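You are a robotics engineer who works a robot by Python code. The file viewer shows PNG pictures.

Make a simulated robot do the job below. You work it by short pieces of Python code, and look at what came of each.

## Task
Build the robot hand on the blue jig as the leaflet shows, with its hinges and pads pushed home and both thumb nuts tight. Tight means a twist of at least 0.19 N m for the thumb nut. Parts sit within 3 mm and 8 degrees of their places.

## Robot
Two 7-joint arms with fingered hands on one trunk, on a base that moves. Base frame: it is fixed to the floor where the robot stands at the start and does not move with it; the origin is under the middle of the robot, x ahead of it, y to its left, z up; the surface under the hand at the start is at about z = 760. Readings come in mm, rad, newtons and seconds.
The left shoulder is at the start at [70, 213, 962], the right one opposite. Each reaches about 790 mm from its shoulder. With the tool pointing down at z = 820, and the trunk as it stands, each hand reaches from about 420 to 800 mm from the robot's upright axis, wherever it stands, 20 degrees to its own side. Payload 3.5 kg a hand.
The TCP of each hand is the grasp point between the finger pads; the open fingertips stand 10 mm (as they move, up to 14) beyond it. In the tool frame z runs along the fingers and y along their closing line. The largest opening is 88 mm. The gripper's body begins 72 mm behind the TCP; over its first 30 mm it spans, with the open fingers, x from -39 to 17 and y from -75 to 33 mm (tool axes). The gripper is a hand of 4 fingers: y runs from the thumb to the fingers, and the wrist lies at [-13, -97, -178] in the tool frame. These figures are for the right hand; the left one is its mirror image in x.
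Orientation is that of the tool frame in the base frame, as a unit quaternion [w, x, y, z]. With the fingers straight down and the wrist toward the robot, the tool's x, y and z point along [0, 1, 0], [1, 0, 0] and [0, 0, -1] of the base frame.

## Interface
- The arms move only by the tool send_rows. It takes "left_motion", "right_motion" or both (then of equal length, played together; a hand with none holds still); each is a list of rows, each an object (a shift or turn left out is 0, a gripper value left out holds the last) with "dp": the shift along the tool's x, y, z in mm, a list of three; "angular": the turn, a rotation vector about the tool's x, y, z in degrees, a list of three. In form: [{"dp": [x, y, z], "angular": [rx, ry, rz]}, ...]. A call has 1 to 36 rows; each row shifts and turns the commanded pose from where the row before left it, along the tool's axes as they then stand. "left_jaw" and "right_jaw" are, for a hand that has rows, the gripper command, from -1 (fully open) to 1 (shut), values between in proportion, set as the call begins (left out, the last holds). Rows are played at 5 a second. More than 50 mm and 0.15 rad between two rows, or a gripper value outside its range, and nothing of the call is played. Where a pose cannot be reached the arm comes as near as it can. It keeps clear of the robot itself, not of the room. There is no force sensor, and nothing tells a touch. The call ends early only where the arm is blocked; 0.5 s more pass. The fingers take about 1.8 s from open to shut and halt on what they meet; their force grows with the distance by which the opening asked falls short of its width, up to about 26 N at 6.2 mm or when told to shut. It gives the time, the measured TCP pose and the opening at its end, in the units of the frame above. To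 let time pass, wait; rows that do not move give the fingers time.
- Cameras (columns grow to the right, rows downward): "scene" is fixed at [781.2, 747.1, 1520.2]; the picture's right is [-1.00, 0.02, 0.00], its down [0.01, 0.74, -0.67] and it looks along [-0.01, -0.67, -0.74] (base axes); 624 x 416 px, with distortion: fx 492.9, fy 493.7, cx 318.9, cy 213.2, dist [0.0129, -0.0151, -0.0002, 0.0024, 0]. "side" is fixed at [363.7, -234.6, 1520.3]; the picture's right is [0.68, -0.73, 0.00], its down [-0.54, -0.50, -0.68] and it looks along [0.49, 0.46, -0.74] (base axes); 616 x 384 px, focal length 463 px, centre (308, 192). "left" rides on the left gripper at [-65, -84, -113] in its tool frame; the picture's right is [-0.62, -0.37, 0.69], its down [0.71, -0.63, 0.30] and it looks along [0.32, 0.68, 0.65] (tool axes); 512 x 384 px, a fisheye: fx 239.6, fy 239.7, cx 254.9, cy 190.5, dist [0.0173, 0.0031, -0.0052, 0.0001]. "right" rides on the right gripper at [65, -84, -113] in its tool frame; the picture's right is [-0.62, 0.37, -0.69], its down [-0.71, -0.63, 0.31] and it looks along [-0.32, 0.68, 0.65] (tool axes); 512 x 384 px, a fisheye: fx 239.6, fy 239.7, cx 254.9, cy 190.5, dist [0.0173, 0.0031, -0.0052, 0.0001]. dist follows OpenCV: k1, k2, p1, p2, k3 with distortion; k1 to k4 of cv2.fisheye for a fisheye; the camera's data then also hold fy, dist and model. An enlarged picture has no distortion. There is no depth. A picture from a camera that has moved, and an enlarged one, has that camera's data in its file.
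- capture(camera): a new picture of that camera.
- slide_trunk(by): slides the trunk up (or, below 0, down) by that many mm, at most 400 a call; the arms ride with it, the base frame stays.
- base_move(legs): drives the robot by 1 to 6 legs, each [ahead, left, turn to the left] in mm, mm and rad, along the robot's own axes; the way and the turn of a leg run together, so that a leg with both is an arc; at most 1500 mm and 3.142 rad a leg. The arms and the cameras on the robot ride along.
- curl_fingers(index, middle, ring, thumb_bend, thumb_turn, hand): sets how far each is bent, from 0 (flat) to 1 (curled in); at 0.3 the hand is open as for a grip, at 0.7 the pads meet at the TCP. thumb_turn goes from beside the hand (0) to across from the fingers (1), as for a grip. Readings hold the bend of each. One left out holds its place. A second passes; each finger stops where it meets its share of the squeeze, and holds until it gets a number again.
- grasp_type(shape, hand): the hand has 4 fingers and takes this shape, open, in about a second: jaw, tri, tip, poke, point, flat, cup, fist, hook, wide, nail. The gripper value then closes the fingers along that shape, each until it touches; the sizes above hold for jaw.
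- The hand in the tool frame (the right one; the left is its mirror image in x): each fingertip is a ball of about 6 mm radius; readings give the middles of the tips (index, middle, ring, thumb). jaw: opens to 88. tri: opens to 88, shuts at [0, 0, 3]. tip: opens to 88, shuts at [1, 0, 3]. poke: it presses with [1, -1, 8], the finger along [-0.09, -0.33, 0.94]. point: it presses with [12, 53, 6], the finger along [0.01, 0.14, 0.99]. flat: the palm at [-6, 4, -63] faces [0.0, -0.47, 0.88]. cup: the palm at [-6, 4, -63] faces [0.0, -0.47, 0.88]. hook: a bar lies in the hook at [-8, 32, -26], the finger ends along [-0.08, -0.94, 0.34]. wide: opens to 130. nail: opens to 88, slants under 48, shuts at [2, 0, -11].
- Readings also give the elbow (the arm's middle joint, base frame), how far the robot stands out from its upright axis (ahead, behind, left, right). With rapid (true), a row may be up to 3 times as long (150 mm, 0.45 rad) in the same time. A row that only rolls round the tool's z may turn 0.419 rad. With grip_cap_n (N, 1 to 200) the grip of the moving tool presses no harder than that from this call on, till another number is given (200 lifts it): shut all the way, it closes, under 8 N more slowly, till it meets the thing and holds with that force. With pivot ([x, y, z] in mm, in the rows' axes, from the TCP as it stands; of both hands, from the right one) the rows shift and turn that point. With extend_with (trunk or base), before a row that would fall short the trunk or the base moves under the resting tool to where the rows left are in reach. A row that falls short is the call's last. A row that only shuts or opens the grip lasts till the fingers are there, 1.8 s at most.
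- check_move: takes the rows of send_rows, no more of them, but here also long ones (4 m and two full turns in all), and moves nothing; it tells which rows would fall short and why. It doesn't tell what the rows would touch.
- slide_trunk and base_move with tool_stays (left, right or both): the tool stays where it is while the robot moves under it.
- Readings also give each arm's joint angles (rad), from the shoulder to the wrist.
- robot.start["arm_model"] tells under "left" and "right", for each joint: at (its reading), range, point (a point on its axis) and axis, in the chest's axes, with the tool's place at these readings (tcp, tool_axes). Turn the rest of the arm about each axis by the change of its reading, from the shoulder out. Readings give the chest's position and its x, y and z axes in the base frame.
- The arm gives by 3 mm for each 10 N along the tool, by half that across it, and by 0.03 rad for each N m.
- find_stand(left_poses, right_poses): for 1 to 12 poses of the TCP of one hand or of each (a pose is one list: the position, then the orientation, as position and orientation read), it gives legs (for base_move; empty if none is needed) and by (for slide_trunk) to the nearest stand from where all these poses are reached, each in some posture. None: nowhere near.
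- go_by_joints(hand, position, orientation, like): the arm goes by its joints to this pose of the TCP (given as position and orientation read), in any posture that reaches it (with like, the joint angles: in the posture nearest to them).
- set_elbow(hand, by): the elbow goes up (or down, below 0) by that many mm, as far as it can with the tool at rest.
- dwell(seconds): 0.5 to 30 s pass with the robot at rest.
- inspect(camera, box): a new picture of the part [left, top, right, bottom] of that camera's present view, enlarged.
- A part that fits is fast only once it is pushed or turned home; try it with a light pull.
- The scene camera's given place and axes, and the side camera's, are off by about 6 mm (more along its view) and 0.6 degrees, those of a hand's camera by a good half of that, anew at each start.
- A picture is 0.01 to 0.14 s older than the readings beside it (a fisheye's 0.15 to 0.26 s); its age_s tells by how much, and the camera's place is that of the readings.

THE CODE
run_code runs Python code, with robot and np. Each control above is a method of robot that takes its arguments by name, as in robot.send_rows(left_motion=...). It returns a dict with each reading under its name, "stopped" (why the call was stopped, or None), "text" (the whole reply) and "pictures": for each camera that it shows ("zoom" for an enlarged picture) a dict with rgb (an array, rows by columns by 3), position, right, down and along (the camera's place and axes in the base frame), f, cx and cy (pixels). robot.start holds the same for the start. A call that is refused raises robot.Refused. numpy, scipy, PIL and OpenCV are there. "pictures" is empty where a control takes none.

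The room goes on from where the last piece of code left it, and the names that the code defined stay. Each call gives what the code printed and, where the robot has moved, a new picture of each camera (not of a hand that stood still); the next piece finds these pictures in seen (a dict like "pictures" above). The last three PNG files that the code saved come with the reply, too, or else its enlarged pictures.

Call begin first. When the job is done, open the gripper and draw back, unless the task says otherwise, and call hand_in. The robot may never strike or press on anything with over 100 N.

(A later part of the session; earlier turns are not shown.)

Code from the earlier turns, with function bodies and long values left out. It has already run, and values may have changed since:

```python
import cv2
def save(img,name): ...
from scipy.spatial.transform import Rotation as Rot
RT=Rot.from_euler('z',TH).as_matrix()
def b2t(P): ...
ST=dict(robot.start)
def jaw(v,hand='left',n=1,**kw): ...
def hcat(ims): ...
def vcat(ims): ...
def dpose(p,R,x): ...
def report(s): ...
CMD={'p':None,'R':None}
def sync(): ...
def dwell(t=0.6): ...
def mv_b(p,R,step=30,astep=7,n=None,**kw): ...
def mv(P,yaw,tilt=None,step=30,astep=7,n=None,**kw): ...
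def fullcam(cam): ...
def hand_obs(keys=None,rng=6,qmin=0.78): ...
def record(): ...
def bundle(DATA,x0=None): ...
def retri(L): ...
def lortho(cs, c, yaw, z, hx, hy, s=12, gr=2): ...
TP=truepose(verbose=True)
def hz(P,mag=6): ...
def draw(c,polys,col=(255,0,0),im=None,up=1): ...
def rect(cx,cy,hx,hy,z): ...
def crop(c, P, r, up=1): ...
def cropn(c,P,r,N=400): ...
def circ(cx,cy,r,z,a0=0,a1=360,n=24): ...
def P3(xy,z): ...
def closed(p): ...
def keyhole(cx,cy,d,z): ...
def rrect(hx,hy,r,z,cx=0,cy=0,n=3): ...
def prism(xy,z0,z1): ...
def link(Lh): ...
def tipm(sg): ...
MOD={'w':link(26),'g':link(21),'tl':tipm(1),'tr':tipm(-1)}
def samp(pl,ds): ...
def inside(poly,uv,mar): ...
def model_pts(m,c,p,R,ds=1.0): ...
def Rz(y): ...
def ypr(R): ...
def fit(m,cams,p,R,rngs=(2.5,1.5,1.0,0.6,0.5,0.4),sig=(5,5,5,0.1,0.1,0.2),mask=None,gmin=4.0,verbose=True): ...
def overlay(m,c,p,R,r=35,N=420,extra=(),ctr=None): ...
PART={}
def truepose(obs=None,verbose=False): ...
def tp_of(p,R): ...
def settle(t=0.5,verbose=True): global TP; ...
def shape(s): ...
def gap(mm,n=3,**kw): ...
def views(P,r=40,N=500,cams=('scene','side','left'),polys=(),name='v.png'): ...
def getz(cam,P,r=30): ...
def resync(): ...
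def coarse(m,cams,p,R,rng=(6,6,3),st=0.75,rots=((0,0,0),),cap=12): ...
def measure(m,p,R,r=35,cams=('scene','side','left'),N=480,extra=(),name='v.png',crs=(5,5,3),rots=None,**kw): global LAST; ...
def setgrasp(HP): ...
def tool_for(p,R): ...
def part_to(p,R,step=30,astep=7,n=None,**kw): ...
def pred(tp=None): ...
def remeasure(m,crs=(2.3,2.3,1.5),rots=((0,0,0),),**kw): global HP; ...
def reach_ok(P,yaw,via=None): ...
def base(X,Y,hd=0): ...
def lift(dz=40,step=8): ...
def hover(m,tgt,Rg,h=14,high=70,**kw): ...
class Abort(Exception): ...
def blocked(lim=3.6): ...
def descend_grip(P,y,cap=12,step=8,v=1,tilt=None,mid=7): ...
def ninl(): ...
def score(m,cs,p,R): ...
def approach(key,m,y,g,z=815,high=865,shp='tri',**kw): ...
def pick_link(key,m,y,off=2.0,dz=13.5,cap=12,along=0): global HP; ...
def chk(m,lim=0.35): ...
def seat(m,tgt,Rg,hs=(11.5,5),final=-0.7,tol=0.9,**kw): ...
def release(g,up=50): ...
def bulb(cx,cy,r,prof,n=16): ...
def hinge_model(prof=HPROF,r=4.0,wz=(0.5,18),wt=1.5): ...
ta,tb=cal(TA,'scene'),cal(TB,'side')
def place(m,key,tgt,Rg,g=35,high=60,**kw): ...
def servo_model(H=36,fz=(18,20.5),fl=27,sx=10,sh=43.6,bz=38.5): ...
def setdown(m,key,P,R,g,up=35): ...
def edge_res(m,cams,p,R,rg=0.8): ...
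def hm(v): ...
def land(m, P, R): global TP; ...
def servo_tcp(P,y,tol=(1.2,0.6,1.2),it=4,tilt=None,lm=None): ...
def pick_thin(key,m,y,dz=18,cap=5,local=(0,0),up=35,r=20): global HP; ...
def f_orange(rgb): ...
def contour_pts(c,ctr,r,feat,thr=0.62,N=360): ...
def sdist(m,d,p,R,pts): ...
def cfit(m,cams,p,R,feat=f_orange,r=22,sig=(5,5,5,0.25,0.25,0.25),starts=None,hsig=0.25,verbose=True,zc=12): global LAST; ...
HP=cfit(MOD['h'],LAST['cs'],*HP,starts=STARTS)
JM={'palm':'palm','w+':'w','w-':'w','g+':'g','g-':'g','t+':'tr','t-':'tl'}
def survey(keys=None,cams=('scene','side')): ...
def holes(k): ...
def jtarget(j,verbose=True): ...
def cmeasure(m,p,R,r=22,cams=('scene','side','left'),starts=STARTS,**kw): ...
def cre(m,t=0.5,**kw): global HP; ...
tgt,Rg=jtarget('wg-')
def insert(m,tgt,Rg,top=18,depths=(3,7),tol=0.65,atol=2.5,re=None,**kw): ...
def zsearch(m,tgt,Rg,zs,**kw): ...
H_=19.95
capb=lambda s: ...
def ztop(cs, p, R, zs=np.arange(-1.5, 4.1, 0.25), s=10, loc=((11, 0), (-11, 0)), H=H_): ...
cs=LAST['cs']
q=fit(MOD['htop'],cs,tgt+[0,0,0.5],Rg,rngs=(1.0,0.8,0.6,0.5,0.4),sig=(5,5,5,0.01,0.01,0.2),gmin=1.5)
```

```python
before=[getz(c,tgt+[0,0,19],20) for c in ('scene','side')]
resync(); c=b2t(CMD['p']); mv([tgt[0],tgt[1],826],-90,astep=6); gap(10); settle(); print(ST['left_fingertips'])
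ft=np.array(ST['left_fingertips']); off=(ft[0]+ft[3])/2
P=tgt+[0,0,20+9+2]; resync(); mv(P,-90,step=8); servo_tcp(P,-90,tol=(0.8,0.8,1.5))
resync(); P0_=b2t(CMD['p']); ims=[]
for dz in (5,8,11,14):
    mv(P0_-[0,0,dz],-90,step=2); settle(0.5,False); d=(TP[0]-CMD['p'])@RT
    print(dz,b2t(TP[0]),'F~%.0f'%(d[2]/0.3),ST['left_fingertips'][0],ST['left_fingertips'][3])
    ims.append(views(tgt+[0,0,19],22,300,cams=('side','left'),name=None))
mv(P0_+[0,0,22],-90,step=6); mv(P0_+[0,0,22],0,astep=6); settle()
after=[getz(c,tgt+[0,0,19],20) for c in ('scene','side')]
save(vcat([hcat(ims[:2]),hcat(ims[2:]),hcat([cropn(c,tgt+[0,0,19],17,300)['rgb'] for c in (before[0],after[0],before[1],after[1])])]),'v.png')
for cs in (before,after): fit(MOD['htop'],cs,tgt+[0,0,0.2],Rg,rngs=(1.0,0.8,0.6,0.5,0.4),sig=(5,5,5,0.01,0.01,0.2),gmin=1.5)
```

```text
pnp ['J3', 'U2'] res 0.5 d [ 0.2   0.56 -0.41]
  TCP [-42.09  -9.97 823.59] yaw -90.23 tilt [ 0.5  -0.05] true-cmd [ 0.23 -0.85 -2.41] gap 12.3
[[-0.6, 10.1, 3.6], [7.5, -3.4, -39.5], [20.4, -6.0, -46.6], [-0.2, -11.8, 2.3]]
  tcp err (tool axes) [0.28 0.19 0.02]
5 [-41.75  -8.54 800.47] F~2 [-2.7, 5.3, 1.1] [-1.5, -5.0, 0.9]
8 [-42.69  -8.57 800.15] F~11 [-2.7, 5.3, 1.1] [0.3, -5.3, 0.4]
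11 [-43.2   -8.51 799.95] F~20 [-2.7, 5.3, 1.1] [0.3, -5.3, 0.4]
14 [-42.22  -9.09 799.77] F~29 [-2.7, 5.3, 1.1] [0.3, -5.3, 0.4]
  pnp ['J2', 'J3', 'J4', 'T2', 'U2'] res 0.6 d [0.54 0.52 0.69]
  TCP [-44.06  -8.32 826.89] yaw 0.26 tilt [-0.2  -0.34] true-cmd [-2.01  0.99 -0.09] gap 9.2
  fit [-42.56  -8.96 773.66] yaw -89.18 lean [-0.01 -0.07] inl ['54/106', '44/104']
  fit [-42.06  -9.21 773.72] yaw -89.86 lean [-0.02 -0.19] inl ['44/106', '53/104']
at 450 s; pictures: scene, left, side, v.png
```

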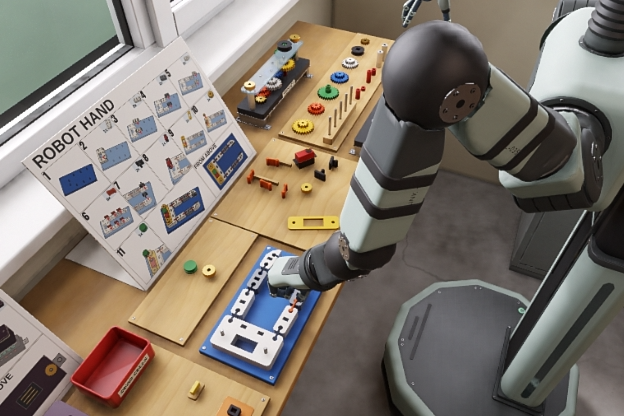

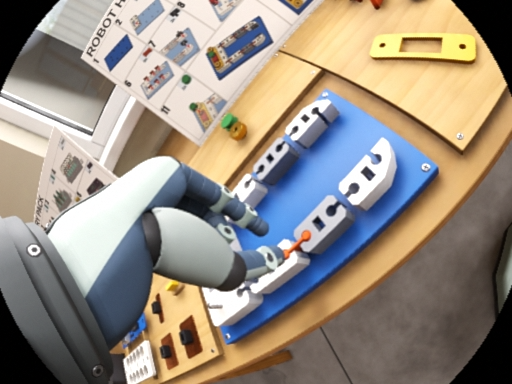

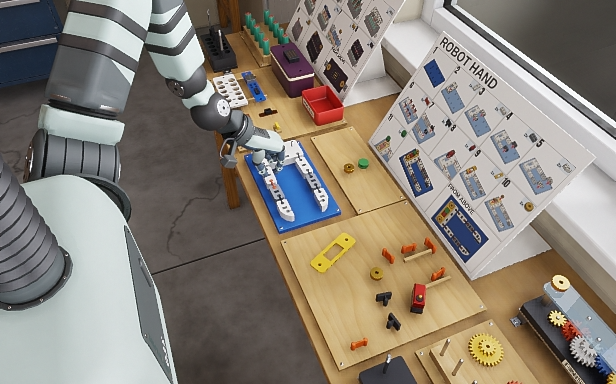

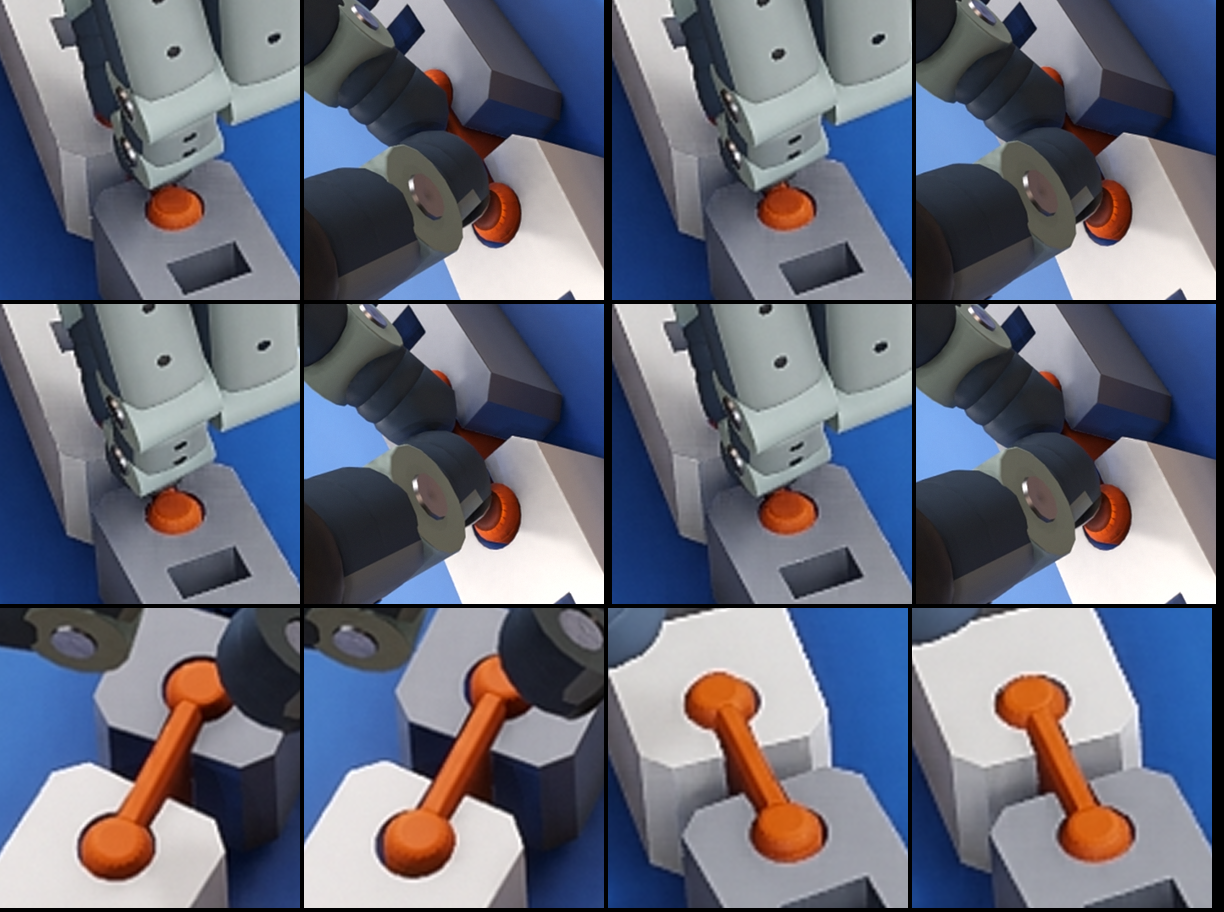

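```python
def approach_h(key,y,g=15,z=815,high=840,m='h'):
    p,R=PART[key]
    if ST['left_shape']!='tip': shape('tip')
    gap(g); c,yy,_=tp_of(CMD['p'],CMD['R'])
    if not reach_ok([p[0],p[1],789],y,[([c[0],c[1],high],yy),([p[0],p[1],high],y)]): raise Abort('reach')
    if c[2]<high-1: mv([c[0],c[1],high],yy,step=15)
    mv([p[0],p[1],high],y,astep=6); mv([p[0],p[1],z],y,step=12); settle(0.5,False)
    cs=[getz(c,p+[0,0,10],20) for c in ('scene','side','left')]
    q=fit(MOD[m],cs,p,R,rngs=(1.2,0.8,0.6,0.5),sig=(5,5,0.02,0.002,0.002,0.2)); sc=score(m,cs,*q)
    if max(sc)<0.6 or np.linalg.norm(q[0]-p)>1.0:
        save(hcat([overlay(MOD[m],c,*q,r=20,N=400) for c in cs]),'v.png'); raise Abort('not where expected')
def pick_h(key,y,dz=18,cap=5,up=35):
    global HP
    m='h'; p,R=PART[key]; P=p+[0,0,dz]
    resync(); mv(P+[0,0,13],y,step=8); servo_tcp(P+[0,0,13],y,tol=(2,1.5,2),it=2,lm=(m,p,R))
    resync(); mv(P,y,step=5); servo_tcp(P,y,lm=(m,p,R))
    jaw(1,n=2,grip_cap_n=cap); settle(0.6,False); print('  gap',ST['left_finger_gap'],ST['left_fingertips'][0],ST['left_fingertips'][3])
    setgrasp((p,R)); lift(up); cre('h')
def near_yaw(Rg):
    # the hinge is symmetric: take the target turn that keeps the tool nearest yaw 0
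    ys=[abs(tp_of(*tool_for(np.zeros(3),Rg@Rz(a)))[1]) for a in (0,180)]; return Rg@Rz((0,180)[int(np.argmin(ys))])
def put_h(j):
    tgt,Rg=jtarget(j); Rg=near_yaw(Rg); p,R=pred()
    P,y,_=tp_of(*tool_for(np.r_[tgt[:2],825],Rg))
    if not reach_ok(P-[0,0,40],y,[(P,y)]): raise Abort('reach')
    part_to([p[0],p[1],825],R,step=12); part_to(np.r_[tgt[:2],825],Rg,step=25,astep=6); part_to(tgt+[0,0,23],Rg,step=10); cre('h')
    insert('h',tgt,Rg)
    gap(15); settle(0.5,False); resync(); mv_b(TP[0]+[0,0,28],TP[1],step=8); settle(0.5,False)
    return look_h(j)
def look_h(j,N=360):
    tgt,Rg=jtarget(j,False); cs=[getz(c,tgt+[0,0,19],20) for c in ('scene','side','left')]
    q=fit(MOD['htop'],cs,tgt,Rg,rngs=(1.0,0.8,0.6,0.5,0.4),sig=(5,5,5,0.01,0.01,0.2),gmin=1.5); PART[j]=q
    im=hcat([cropn(c,tgt+[0,0,19],22,N)['rgb'] for c in cs]); save(im,'v.png'); return im
resync(); y=ypr(PART['h2'][1])[0]+90
approach_h('h2',y); pick_h('h2',y)
survey(['w-','g-','t-'])
put_h('gt-')
```

```text
fit [ 102.01 -262.56  771.01] yaw -75.80 lean [-0.06 -0.04] inl ['97/100', '33/101', '76/103']
  tcp err (tool axes) [ 0.87 -0.06  0.3 ]
  tcp err (tool axes) [-1.07  0.05  0.73]
  gap 0.1 [-1.8, 4.7, 3.8] [-0.1, -5.4, 2.5]
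  cfit [  99.67 -262.4   806.15] yaw -78.74 lean [5.57 1.18] ['95/204(out 0)', '25/81(out 0)', '76/143(out 0)'] hs [0.13 0.01]
     TCP [ 101.77 -262.33  822.92] yaw 14.2 tilt [0.2  0.17] true-cmd [-0.42  1.33 -0.31] in hand [ 0.39 -1.99 16.78]
w-  fit [-41.77  19.95 773.98] yaw 87.86 lean [ 0.   -0.01] inl ['302/322', '290/322']
g-  fit [-42.12 -33.25 773.98] yaw -88.31 lean [ 0.04 -0.02] inl ['266/292', '266/292']
t-  fit [-41.91 -82.4  773.99] yaw -90.03 lean [ 0.01 -0.04] inl ['269/287', '291/295']
gt- [-41.82 -57.32 774.  ] yaw -90.4 dist 22.16
  cfit [-41.68 -54.35 796.25] yaw -90.03 lean [0.28 0.19] ['69/98(out 0)', '95/160(out 1)', '69/119(out 0)'] hs [0.01 0.  ]
     TCP [-41.38 -55.04 812.94] yaw 2.7 tilt [-5.59 -0.3 ] true-cmd [ 0.05  2.64 -0.95] in hand [ 0.79 -1.89 16.58]
  cfit [-41.41 -58.13 793.73] yaw -90.71 lean [-0.11  0.12] ['67/98(out 0)', '96/184(out 3)', '72/111(out 0)'] hs [0.22 0.11]
     TCP [-41.02 -58.7  810.51] yaw 2.1 tilt [-6.07 -0.18] true-cmd [ 0.58 -0.63  0.02] in hand [ 0.63 -2.14 16.64]
  cfit [-41.37 -57.18 793.41] yaw -92.91 lean [ 0.16 -0.26] ['68/98(out 0)', '99/181(out 1)', '70/115(out 0)'] hs [0.08 0.03]
     TCP [-41.3  -58.4  810.12] yaw 2.2 tilt [-6.04 -0.16] true-cmd [ 0.09 -0.48 -0.46] in hand [ 1.27 -1.78 16.62]
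  cfit [-41.52 -57.72 794.01] yaw -90.43 lean [ 0.35 -0.38] ['63/90(out 0)', '94/188(out 4)', '74/118(out 0)'] hs [ 0.15 -0.05]
     TCP [-41.41 -58.93 810.82] yaw 4.7 tilt [-5.95 -0.03] true-cmd [ 0.33 -0.46  0.3 ] in hand [ 1.21 -1.75 16.72]
  cfit [-42.02 -57.9  789.67] yaw -90.75 lean [-0.72  2.57] ['60/84(out 1)', '82/182(out 4)', '65/120(out 0)'] hs [0.24 0.05]
     TCP [-42.26 -58.56 806.24] yaw 4.7 tilt [-6.05 -0.54] true-cmd [-0.44 -0.15  0.42] in hand [ 0.8  -1.46 16.51]
  cfit [-41.38 -57.13 784.5 ] yaw -89.74 lean [-0.61 -1.86] ['40/85(out 0)', '60/158(out 3)', '37/99(out 0)'] hs [0.18 0.05]
     TCP [-41.61 -58.65 801.26] yaw 4.9 tilt [-5.64  1.81] true-cmd [ 0.23  0.08 -0.27] in hand [ 0.97 -1.28 16.75]
  fit [-41.88 -57.61 774.06] yaw -90.13 lean [-0.01 -0.19] inl ['46/104', '48/104', '69/104']
at 477 s; pictures: scene, left, side, v.png
```

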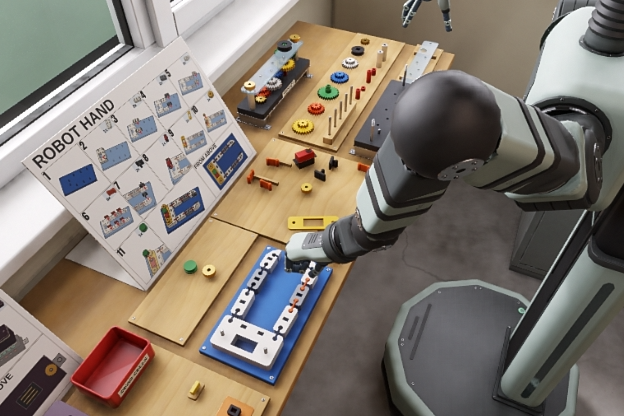

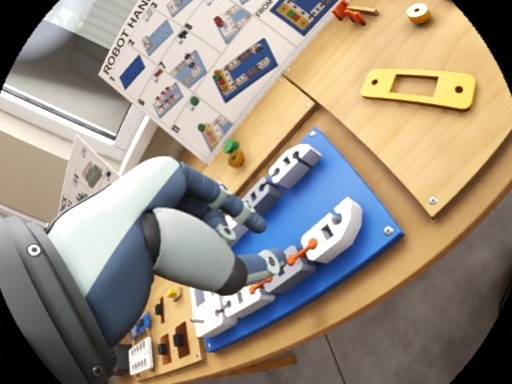

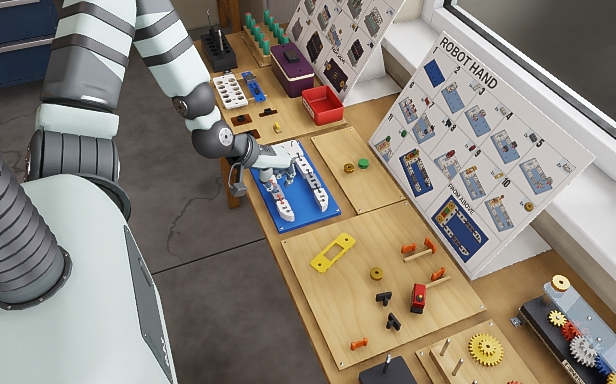

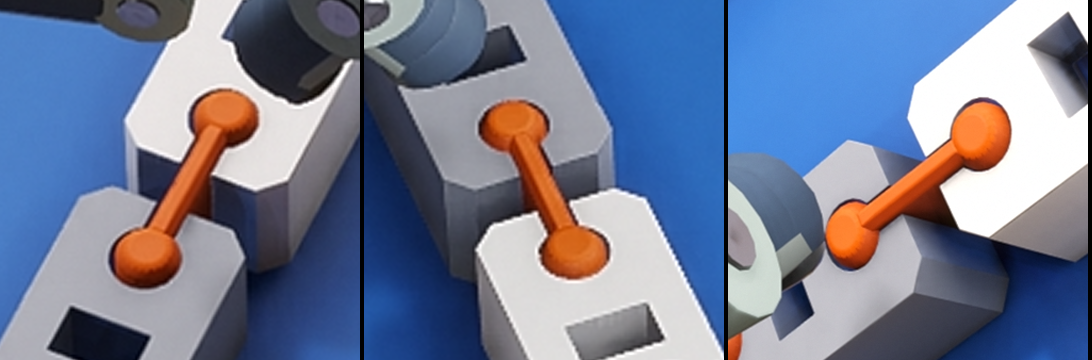

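```python
resync(); gap(34); p,R=PART['g-']; mv([p[0],p[1],815],0,step=12); settle(0.5,False)
descend_grip(p+[0,0,13.5],0,cap=6)
def state(keys,js):
    out=[]
    for k in keys:
        p,R=PART[k]; cs=[getz(c,p+[0,0,9],62 if k=='palm' else 33) for c in ('scene','side','left')]; print(k,end='')
        pp,RR=coarse(MOD[JM[k]],cs,p+[0,0,1.5],R,(0.8,0.8,3),0.75); fit(MOD[JM[k]],cs,pp,RR,rngs=(1.5,1.2,0.8,0.5,0.4),sig=(1,1,4,0.1,0.1,0.1))
im0=views(PART['g-'][0]+[0,0,15],50,500,name=None)
resync(); mv_b(TP[0]+[0,0,3.5],TP[1],step=1.5); settle()
im1=views(PART['g-'][0]+[0,0,15],50,500,name=None); state(['w-','g-','t-'],[])
save(vcat([im0,im1]),'v.png')
```

```text
pnp ['J3', 'U2'] res 0.3 d [ 0.45 -0.03 -0.22]
  TCP [-43.14 -33.7  787.28] yaw -0.05 tilt [ 0.08 -0.14] true-cmd [-1.02 -0.45 -0.2 ] gap 34.9
  gap 18.3 [[-0.6, 15.0, 3.4], [7.2, -1.2, -48.5], [21.0, -4.6, -52.4], [0.4, -15.4, 2.0]]
  pnp ['J3', 'U2'] res 0.1 d [ 0.06 -0.64 -0.01]
  TCP [-42.2  -33.36 790.49] yaw -0.07 tilt [-0.06 -0.13] true-cmd [ 0.14  0.27 -0.35] gap 18.3
w-  fit [-41.69  19.86 773.88] yaw 87.77 lean [-0.05  0.16] inl ['303/322', '62/322', '142/322']
g-  fit [-42.25 -33.15 777.09] yaw -89.94 lean [-0.12  1.28] inl ['148/292', '233/292', '201/288']
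t-  fit [-42.22 -82.28 773.93] yaw -89.99 lean [ 0.05 -0.14] inl ['23/287', '292/295', '289/293']
at 486 s; pictures: scene, left, side, v.png
```

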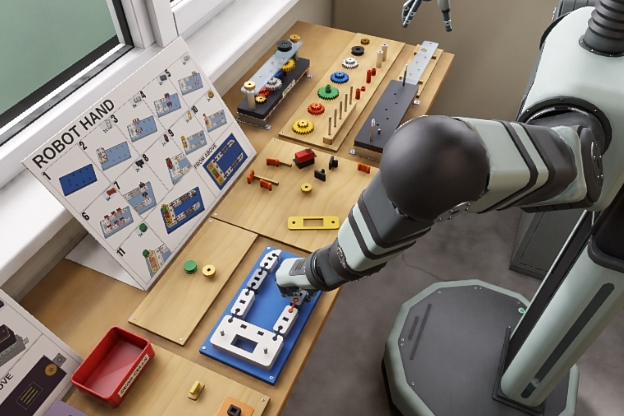

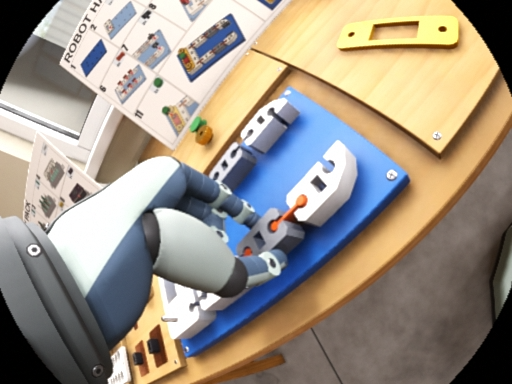

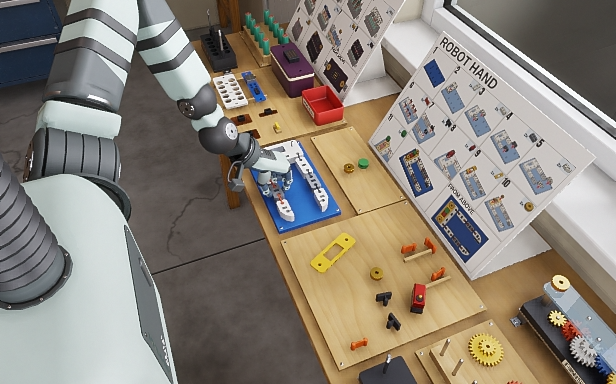

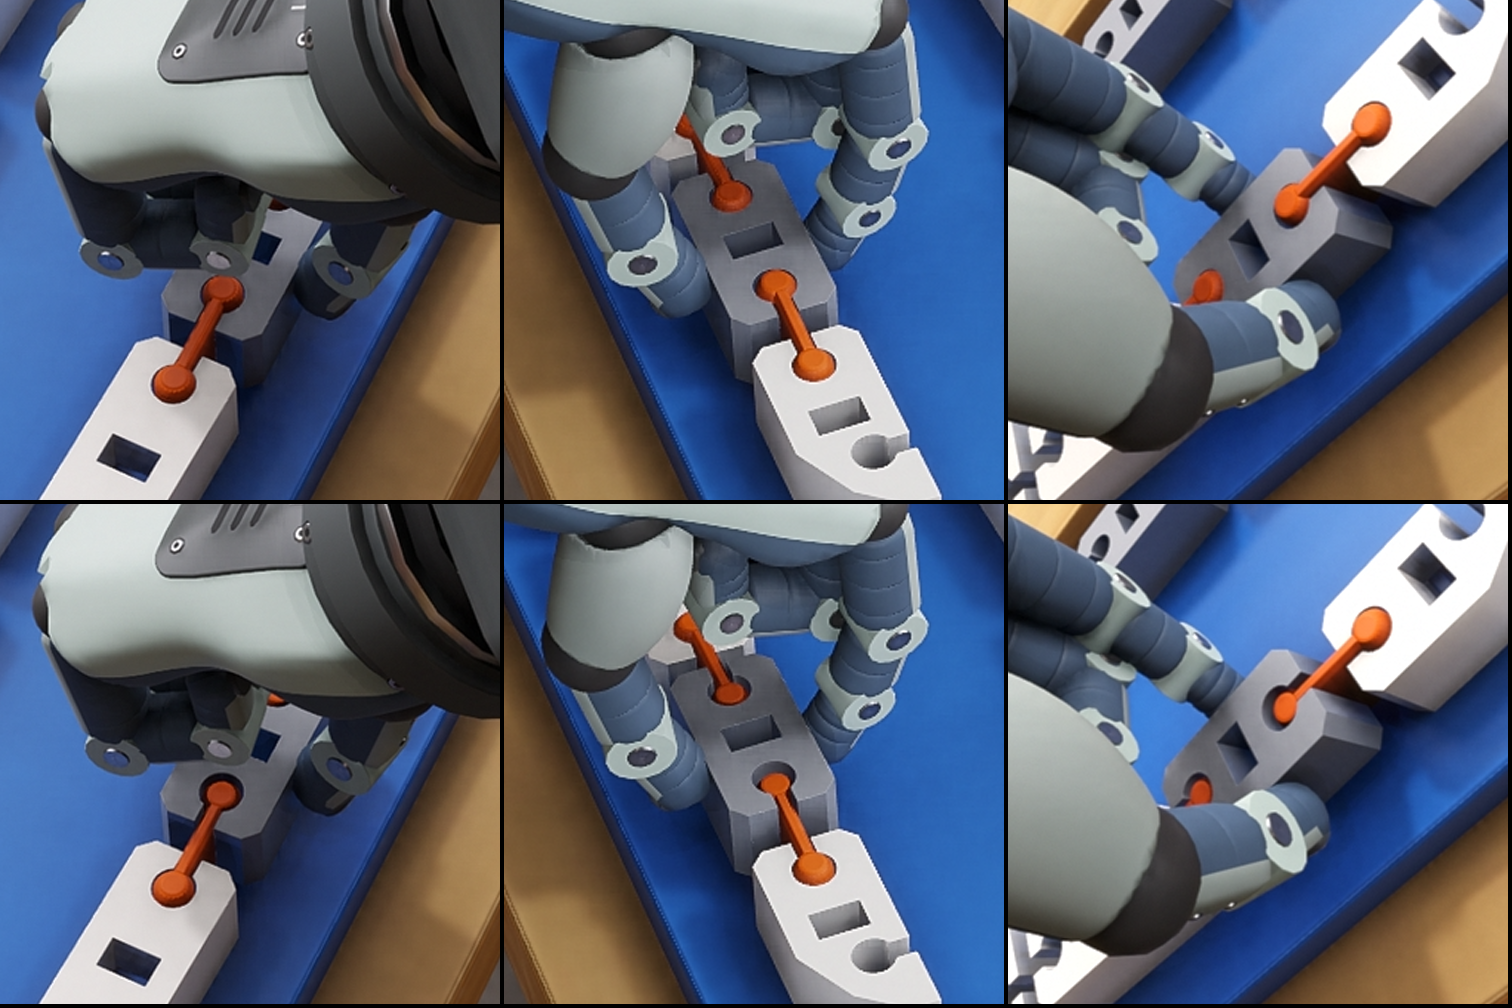

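```python
resync(); mv_b(TP[0]-[0,0,4.0],TP[1],step=1.5); settle(0.5,False); gap(34); settle(0.5,False); resync(); mv_b(TP[0]+[0,0,28],TP[1],step=8)
p,R=PART['w-']; mv([p[0],p[1],815],0,step=12); settle(0.5,False); state(['g-'],[])
descend_grip(p+[0,0,13.5],0,cap=6)
ctr=np.array([-42,-5,790.])
im0=views(ctr,30,500,name=None)
resync(); mv_b(TP[0]+[0,0,2.0],TP[1],step=1); settle()
im1=views(ctr,30,500,name=None); state(['w-','g-'],[])
save(vcat([im0,im1]),'v.png')
```

```text
g-  fit [-42.23 -32.69 773.93] yaw -89.90 lean [ 0.16 -0.11] inl ['19/292', '263/292', '274/276']
  pnp ['J2', 'J3'] res 0.2 d [-0.35  0.23 -0.28]
  TCP [-41.07  20.43 787.42] yaw -0.14 tilt [ 0.25 -0.04] true-cmd [ 0.7   0.48 -0.06] gap 35.7
  gap 18.3 [[-0.2, 13.9, 3.8], [6.8, -3.6, -47.6], [21.4, -4.6, -54.1], [0.2, -17.1, 1.7]]
  pnp ['J2', 'J3'] res 0.2 d [ 0.23 -0.96 -0.27]
  TCP [-41.73  20.98 789.73] yaw -0.12 tilt [ 0.22 -0.01] true-cmd [-0.78  0.41  0.27] gap 18.3
w-  fit [-42.26  20.18 776.2 ] yaw 89.78 lean [-0.18  0.4 ] inl ['153/322', '267/322', '220/318']
g-  fit [-42.21 -32.61 773.94] yaw -89.85 lean [ 0.09 -0.16] inl ['37/292', '262/292', '271/276']
at 499 s; pictures: scene, left, side, v.png
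```

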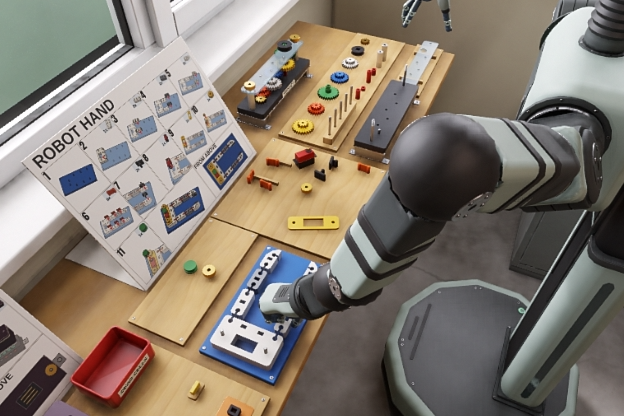

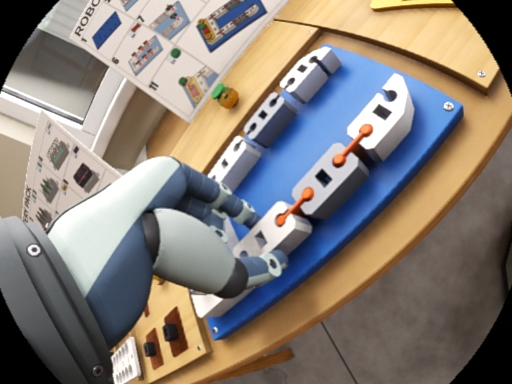

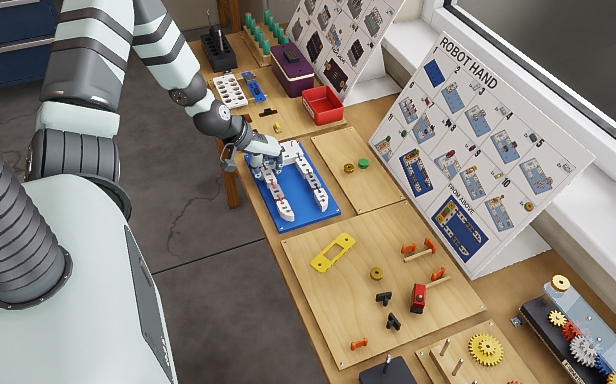

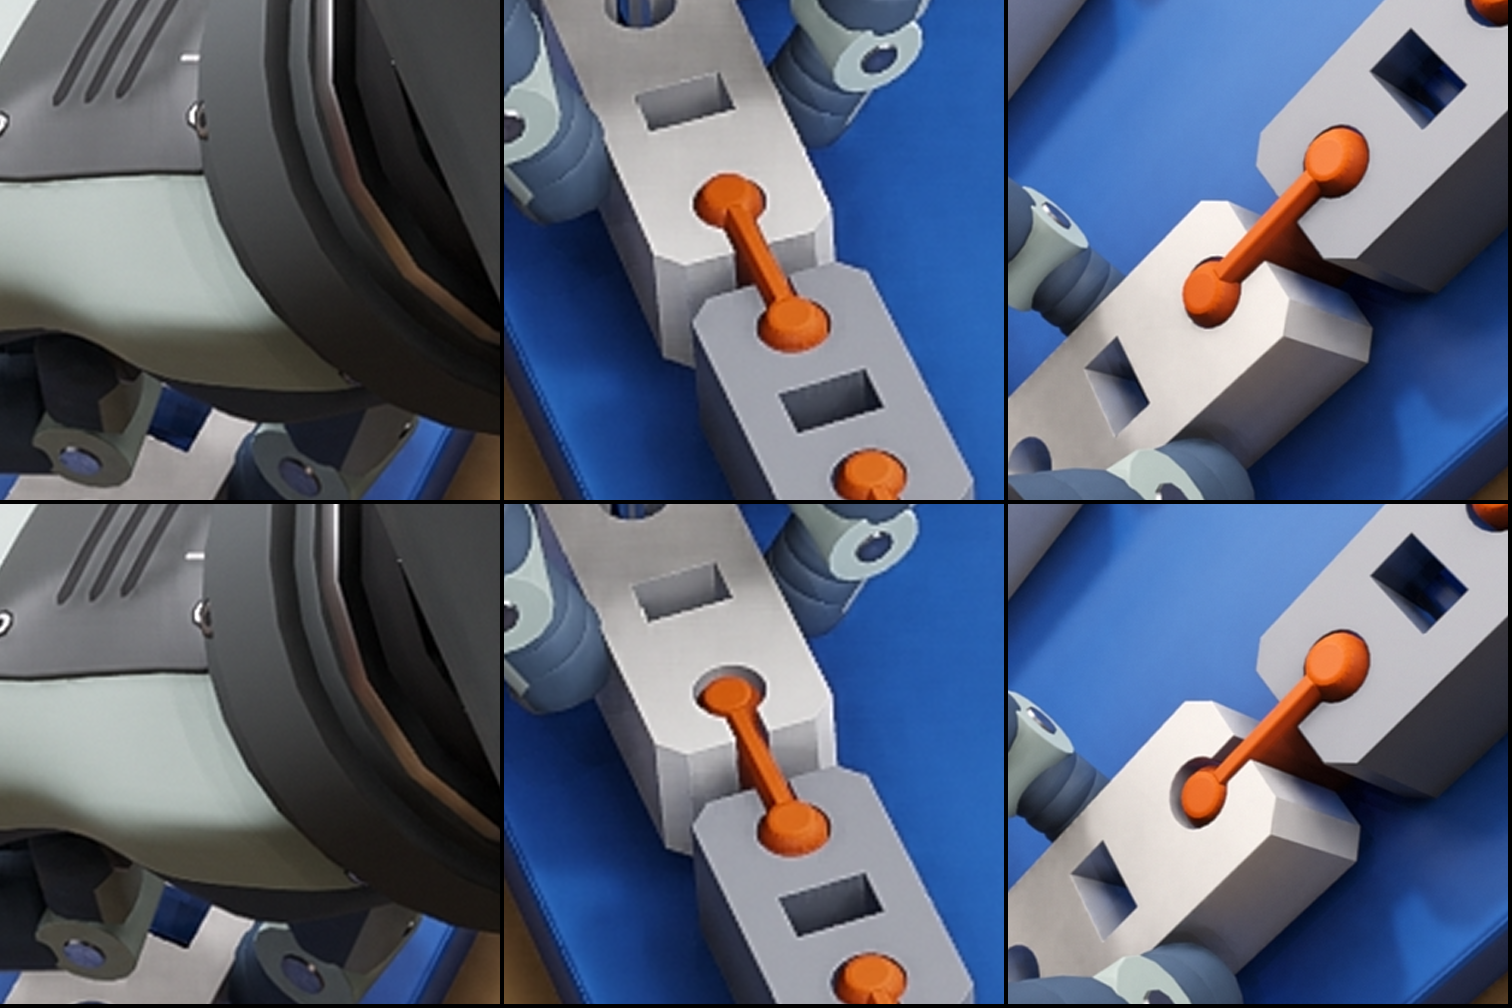

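```python
zl=getz('side',np.array([-42,-9,793.]),20)
resync(); mv_b(TP[0]-[0,0,3.0],TP[1],step=1.5); settle(0.5,False); gap(34); settle(0.5,False); resync(); mv_b(TP[0]+[0,0,45],TP[1],step=8); mv([-20,-130,860],0); settle(0.5,False)
now=[getz(c,np.array([-42,-9,793.]),20) for c in ('scene','side')]
def tp_(c): return lortho([c],(-42,-9),90,793.95,18,8,16,2)
save(vcat([hcat([tp_(before[0]),tp_(before[1])]),hcat([tp_(after[0]),tp_(after[1])]),hcat([tp_(zl)*0,tp_(zl)]),hcat([tp_(now[0]),tp_(now[1])])]),'v.png')
```

```text
at 506 s; pictures: scene, left, side, v.png
```

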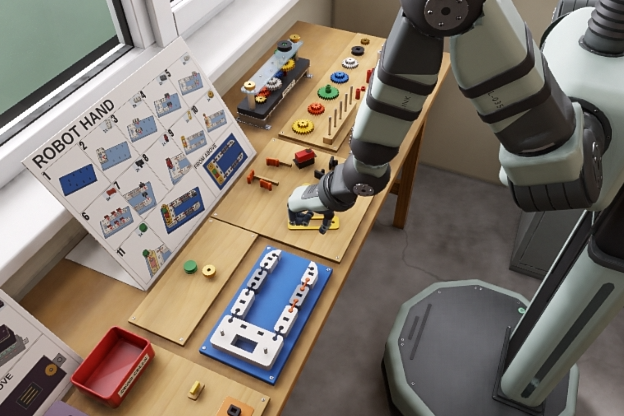

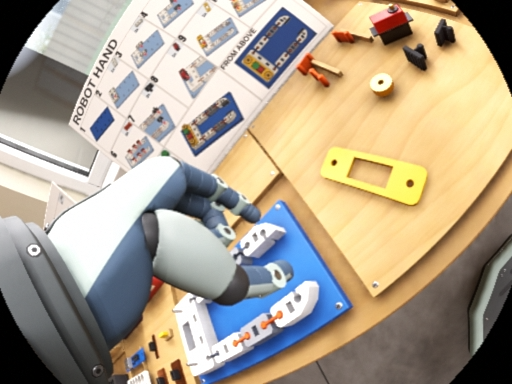

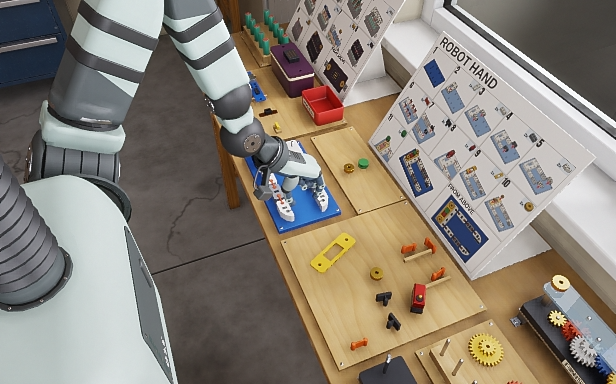

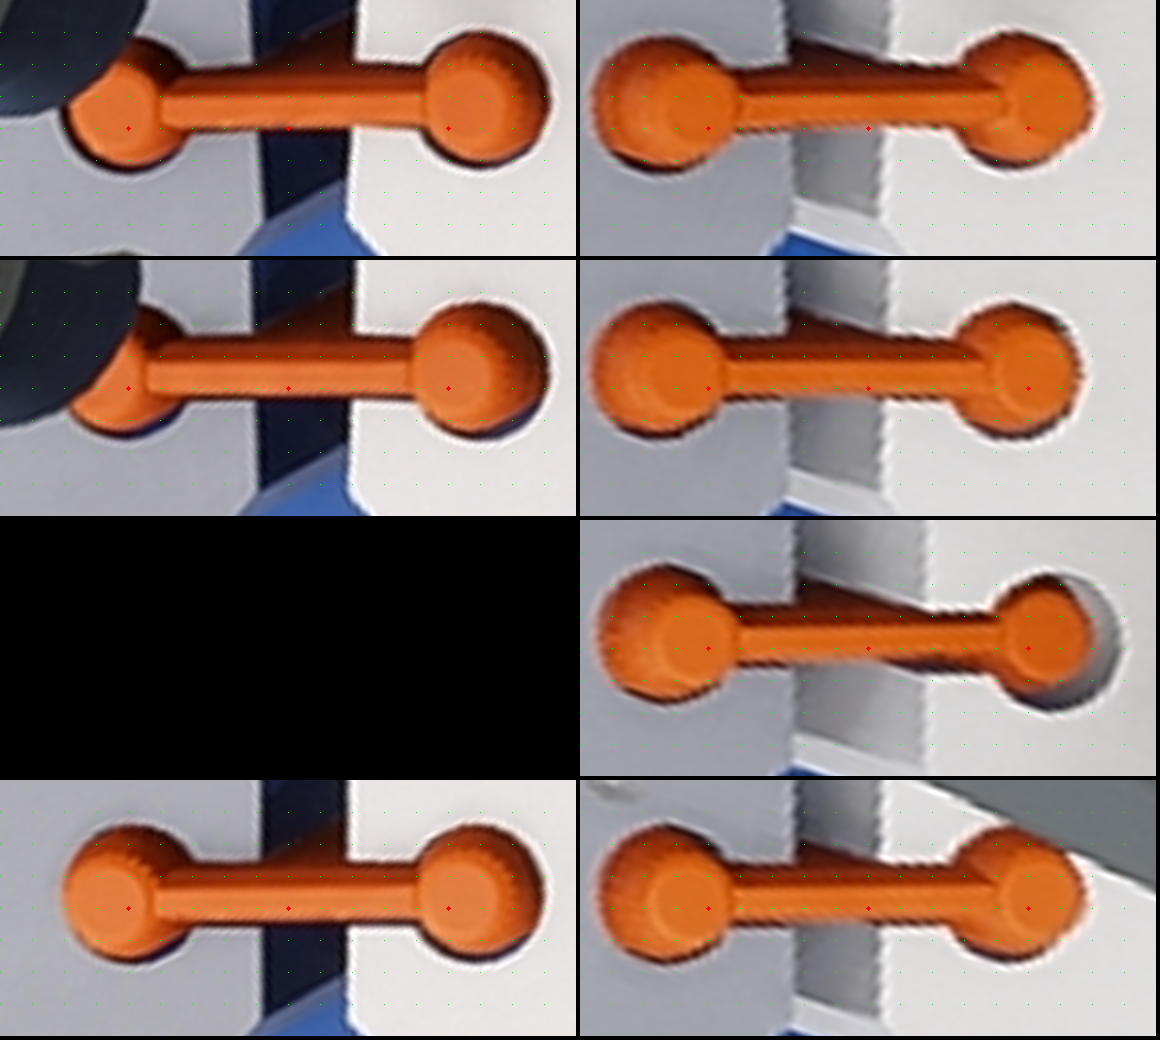

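```python
import io,contextlib
@contextlib.contextmanager
def quiet(keep=()):
    b=io.StringIO()
    try:
        with contextlib.redirect_stdout(b): yield
    except Exception:
        print(b.getvalue()); raise
    else:
        L_=b.getvalue().splitlines(); print('\n'.join([l for l in L_ if any(k in l for k in ('!!','**','STOP','BLOCK')+tuple(keep))]+L_[-3:]))
resync(); y=ypr(PART['h3'][1])[0]-90
with quiet(('gap','tcp err')): approach_h('h3',y,g=11); pick_h('h3',y,dz=19)
survey(['palm','w-'])
with quiet(('cfit',)): put_h('pw-')
```

```text
tcp err (tool axes) [-0.9  -0.22  0.15]
  tcp err (tool axes) [ 0.3   0.39 -0.31]
  gap 0.1 [-1.5, 4.3, 4.5] [0.2, -7.3, 2.6]
  gap 0.1 [-1.5, 4.3, 4.5] [0.2, -7.3, 2.6]
  cfit [ 146.97 -258.68  804.8 ] yaw -10.70 lean [ 0.06 -4.67] ['71/271(out 23)', '86/165(out 3)', '67/177(out 12)'] hs [-0.1  -0.39]
     TCP [ 146.91 -260.69  823.85] yaw -96.0 tilt [ 0.03 -0.1 ] true-cmd [-0.96  1.54 -1.49] in hand [-0.12 -2.   19.05]
palm  fit [  0.02  80.04 774.  ] yaw -179.33 lean [-0.   -0.06] inl ['750/757', '692/757']
w-  fit [-42.26  19.66 773.99] yaw 89.92 lean [ 0.01 -0.01] inl ['303/322', '290/322']
  cfit [-40.91  47.97 795.71] yaw 91.97 lean [ 0.27 -0.17] ['57/81(out 0)', '87/137(out 0)', '77/113(out 0)'] hs [0.   0.34]
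  cfit [-41.93  48.68 794.31] yaw 86.98 lean [0.49 0.07] ['56/82(out 0)', '80/139(out 9)', '69/105(out 0)'] hs [-0.06  0.11]
  cfit [-42.09  48.64 788.82] yaw 89.00 lean [-0.1   0.56] ['34/79(out 0)', '66/135(out 4)', '56/106(out 0)'] hs [-0.03  0.12]
  cfit [-41.84  48.64 785.81] yaw 88.60 lean [-1.68 -0.09] ['25/75(out 1)', '58/126(out 2)', '39/103(out 0)'] hs [-0.01  0.17]
  cfit [-41.84  48.64 785.81] yaw 88.60 lean [-1.68 -0.09] ['25/75(out 1)', '58/126(out 2)', '39/103(out 0)'] hs [-0.01  0.17]
     TCP [-42.14  48.73 805.06] yaw 1.1 tilt [-5.54  0.47] true-cmd [-0.6  -0.22  1.05] in hand [-0.25 -1.57 19.19]
  fit [-42.41  48.72 773.8 ] yaw -90.33 lean [-0.06 -0.07] inl ['59/106', '59/106', '72/104']
at 534 s; pictures: scene, left, side, v.png
```

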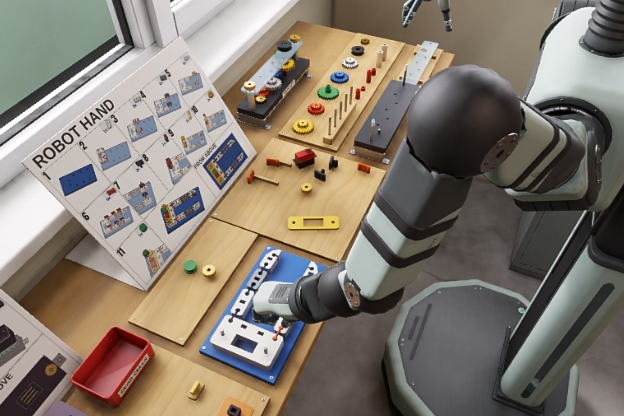

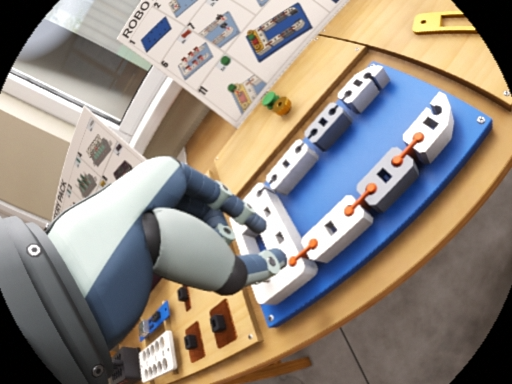

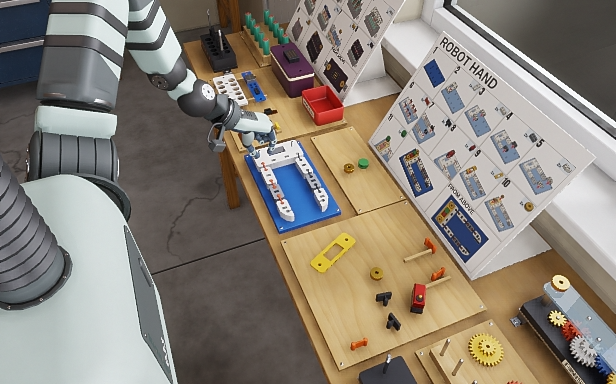

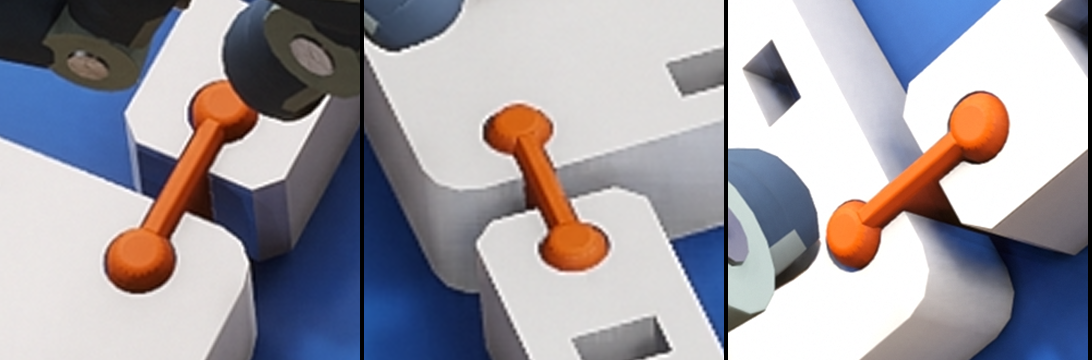

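```python
resync(); gap(34); p,R=PART['w+']; mv([p[0],p[1],830],0); mv([p[0],p[1],815],0,step=12); settle(0.5,False)
with quiet(): descend_grip(p+[0.8,0,13.5],-1,cap=6)
gap(34); settle(0.5,False); resync(); mv_b(TP[0]+[0,0,50],TP[1],step=10)
y=ypr(PART['h4'][1])[0]+90
with quiet(('gap','tcp err')): approach_h('h4',y,g=11); pick_h('h4',y,dz=19)
survey(['palm','w+','g+','t+'])
with quiet(('cfit',)): put_h('wg+')
```

```text
pnp ['J4', 'T2'] res 0.7 d [ 0.27 -0.    0.2 ]
  TCP [ 42.68  21.15 788.2 ] yaw -1.01 tilt [-0.02 -0.02] true-cmd [-0.04  1.16  0.7 ] gap 33.7
  gap 14.6 [[0.4, 12.8, 4.4], [7.6, -2.4, -47.9], [21.4, -5.3, -53.9], [-0.4, -17.6, 2.5]]
  tcp err (tool axes) [ 0.37 -0.09 -1.1 ]
  tcp err (tool axes) [ 0.03 -0.06  0.91]
  gap 0.0 [-0.3, 4.8, 3.9] [-0.6, -6.3, 2.1]
  gap 0.0 [-0.3, 4.8, 3.9] [-0.6, -6.3, 2.1]
  cfit [ 187.79 -271.75  806.88] yaw -86.43 lean [ 7.68 -0.47] ['78/127(out 3)', '33/62(out 1)', '73/122(out 0)'] hs [ 0.19 -0.08]
     TCP [ 190.15 -271.51  824.66] yaw 6.2 tilt [-0.05  0.01] true-cmd [-0.1   0.24  0.44] in hand [ 0.02 -2.38 17.78]
palm  fit [ -0.17  80.01 774.  ] yaw -179.49 lean [ 0.02 -0.05] inl ['751/757', '700/757']
w+  fit [ 41.83  20.13 773.99] yaw 91.07 lean [-0.01 -0.03] inl ['294/322', '294/322']
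g+  fit [ 42.34 -32.8  773.96] yaw 89.79 lean [0.03 0.  ] inl ['261/292', '264/292']
t+  fit [ 42.17 -82.33 774.01] yaw -90.79 lean [ 0.02 -0.04] inl ['280/307', '300/315']
  cfit [ 43.66  -8.74 798.06] yaw -91.63 lean [-3.86  1.  ] ['53/97(out 0)', '90/148(out 0)', '71/133(out 0)'] hs [ 0.08 -0.22]
  cfit [ 42.21  -8.9  794.04] yaw -89.03 lean [-0.44  0.1 ] ['67/135(out 0)', '90/150(out 1)', '65/138(out 0)'] hs [ 0.   -0.18]
  cfit [ 41.78  -8.42 788.61] yaw -89.79 lean [-2.69  0.34] ['57/147(out 1)', '72/145(out 1)', '51/128(out 0)'] hs [-0.04  0.19]
  cfit [ 41.85  -8.45 784.52] yaw -88.37 lean [ 0.71 -0.09] ['52/130(out 5)', '55/132(out 0)', '39/104(out 0)'] hs [0.01 0.03]
  cfit [ 41.85  -8.45 784.52] yaw -88.37 lean [ 0.71 -0.09] ['52/130(out 5)', '55/132(out 0)', '39/104(out 0)'] hs [0.01 0.03]
     TCP [ 42.5   -8.15 802.42] yaw 5.6 tilt [-0.61  0.52] true-cmd [-0.34  0.34 -0.31] in hand [-0.4  -0.87 17.89]
  fit [ 42.31  -8.84 773.7 ] yaw -89.19 lean [-0.08  0.16] inl ['68/106', '33/106', '49/104']
at 575 s; pictures: scene, left, side, v.png
```

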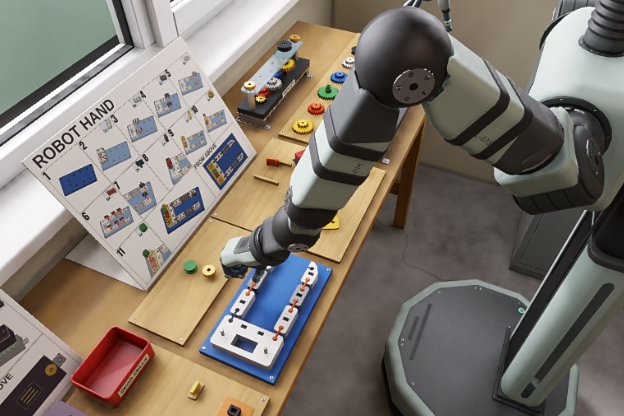

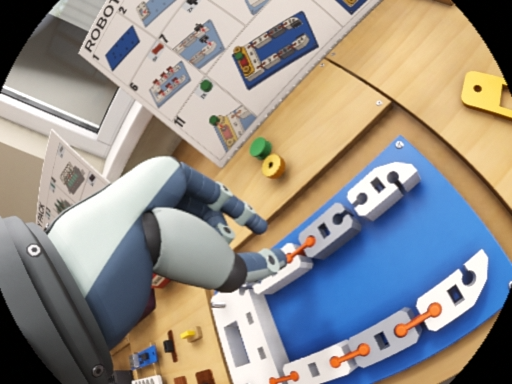

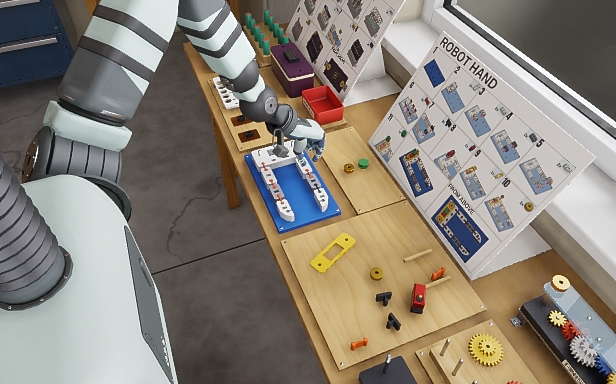

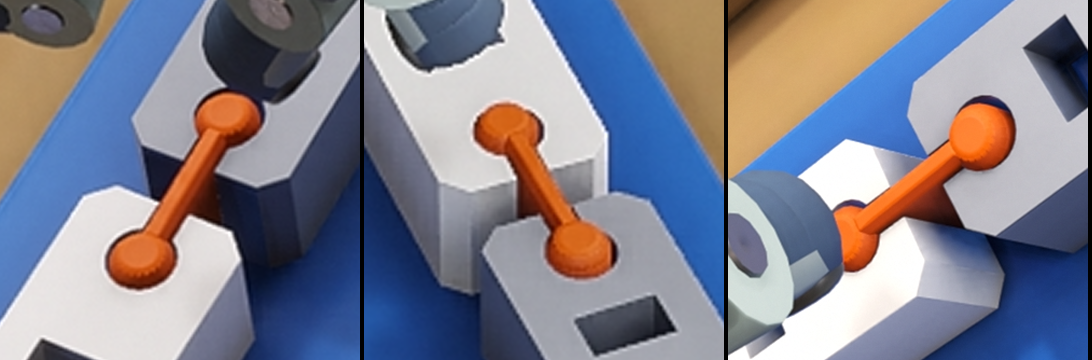

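```python
resync(); y=ypr(PART['h5'][1])[0]-90
with quiet(('gap','tcp err')): approach_h('h5',y,g=10,z=822,high=850); pick_h('h5',y,dz=19.8,up=40)
survey(['g+','t+'])
with quiet(('cfit',)): put_h('gt+')
```

```text
tcp err (tool axes) [0.34 0.25 0.33]
  tcp err (tool axes) [ 0.45 -0.19 -0.29]
  gap 0.0 [-1.4, 6.0, 4.4] [0.2, -6.1, 3.2]
  gap 0.0 [-1.4, 6.0, 4.4] [0.2, -6.1, 3.2]
  cfit [ 166.81 -331.    810.65] yaw 6.46 lean [ 0.83 -5.43] ['112/206(out 3)', '89/127(out 0)', '75/107(out 0)'] hs [ 0.2  -0.01]
     TCP [ 167.42 -332.21  829.91] yaw -78.8 tilt [-0.29 -0.26] true-cmd [-0.97  1.28 -0.75] in hand [-0.27 -1.4  19.25]
g+  fit [ 42.13 -33.31 773.96] yaw 90.69 lean [ 0.   -0.01] inl ['256/292', '261/292']
t+  fit [ 42.17 -82.33 774.01] yaw -90.78 lean [ 0.02 -0.05] inl ['280/307', '300/315']
  cfit [ 44.03 -57.33 798.43] yaw 91.32 lean [-1.6  -0.23] ['72/96(out 1)', '84/133(out 0)', '74/129(out 0)'] hs [-0.12 -0.05]
  cfit [ 41.84 -58.05 794.34] yaw 90.40 lean [ 0.05 -0.18] ['65/110(out 1)', '80/134(out 2)', '71/148(out 0)'] hs [ 0.11 -0.08]
  cfit [ 42.29 -57.62 792.82] yaw 90.05 lean [ 0.07 -0.31] ['66/110(out 1)', '88/135(out 1)', '70/148(out 0)'] hs [0.15 0.06]
  cfit [ 41.93 -57.06 788.42] yaw 89.87 lean [-0.39  0.64] ['52/107(out 0)', '68/131(out 4)', '52/124(out 0)'] hs [ 0.12 -0.09]
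  cfit [ 42.66 -57.52 784.87] yaw 89.77 lean [-0.17 -1.17] ['43/106(out 1)', '55/124(out 0)', '38/103(out 0)'] hs [-0.05  0.3 ]
  cfit [ 42.66 -57.52 784.87] yaw 89.77 lean [-0.17 -1.17] ['43/106(out 1)', '55/124(out 0)', '38/103(out 0)'] hs [-0.05  0.3 ]
     TCP [ 42.71 -57.52 803.78] yaw 4.2 tilt [-4.2  -0.37] true-cmd [ 1.27 -0.5  -1.3 ] in hand [ 0.12 -1.43 18.85]
  fit [ 42.31 -57.22 773.96] yaw -89.99 lean [ 0.   -0.08] inl ['50/106', '43/104', '58/104']
at 605 s; pictures: scene, left, side, v.png
```

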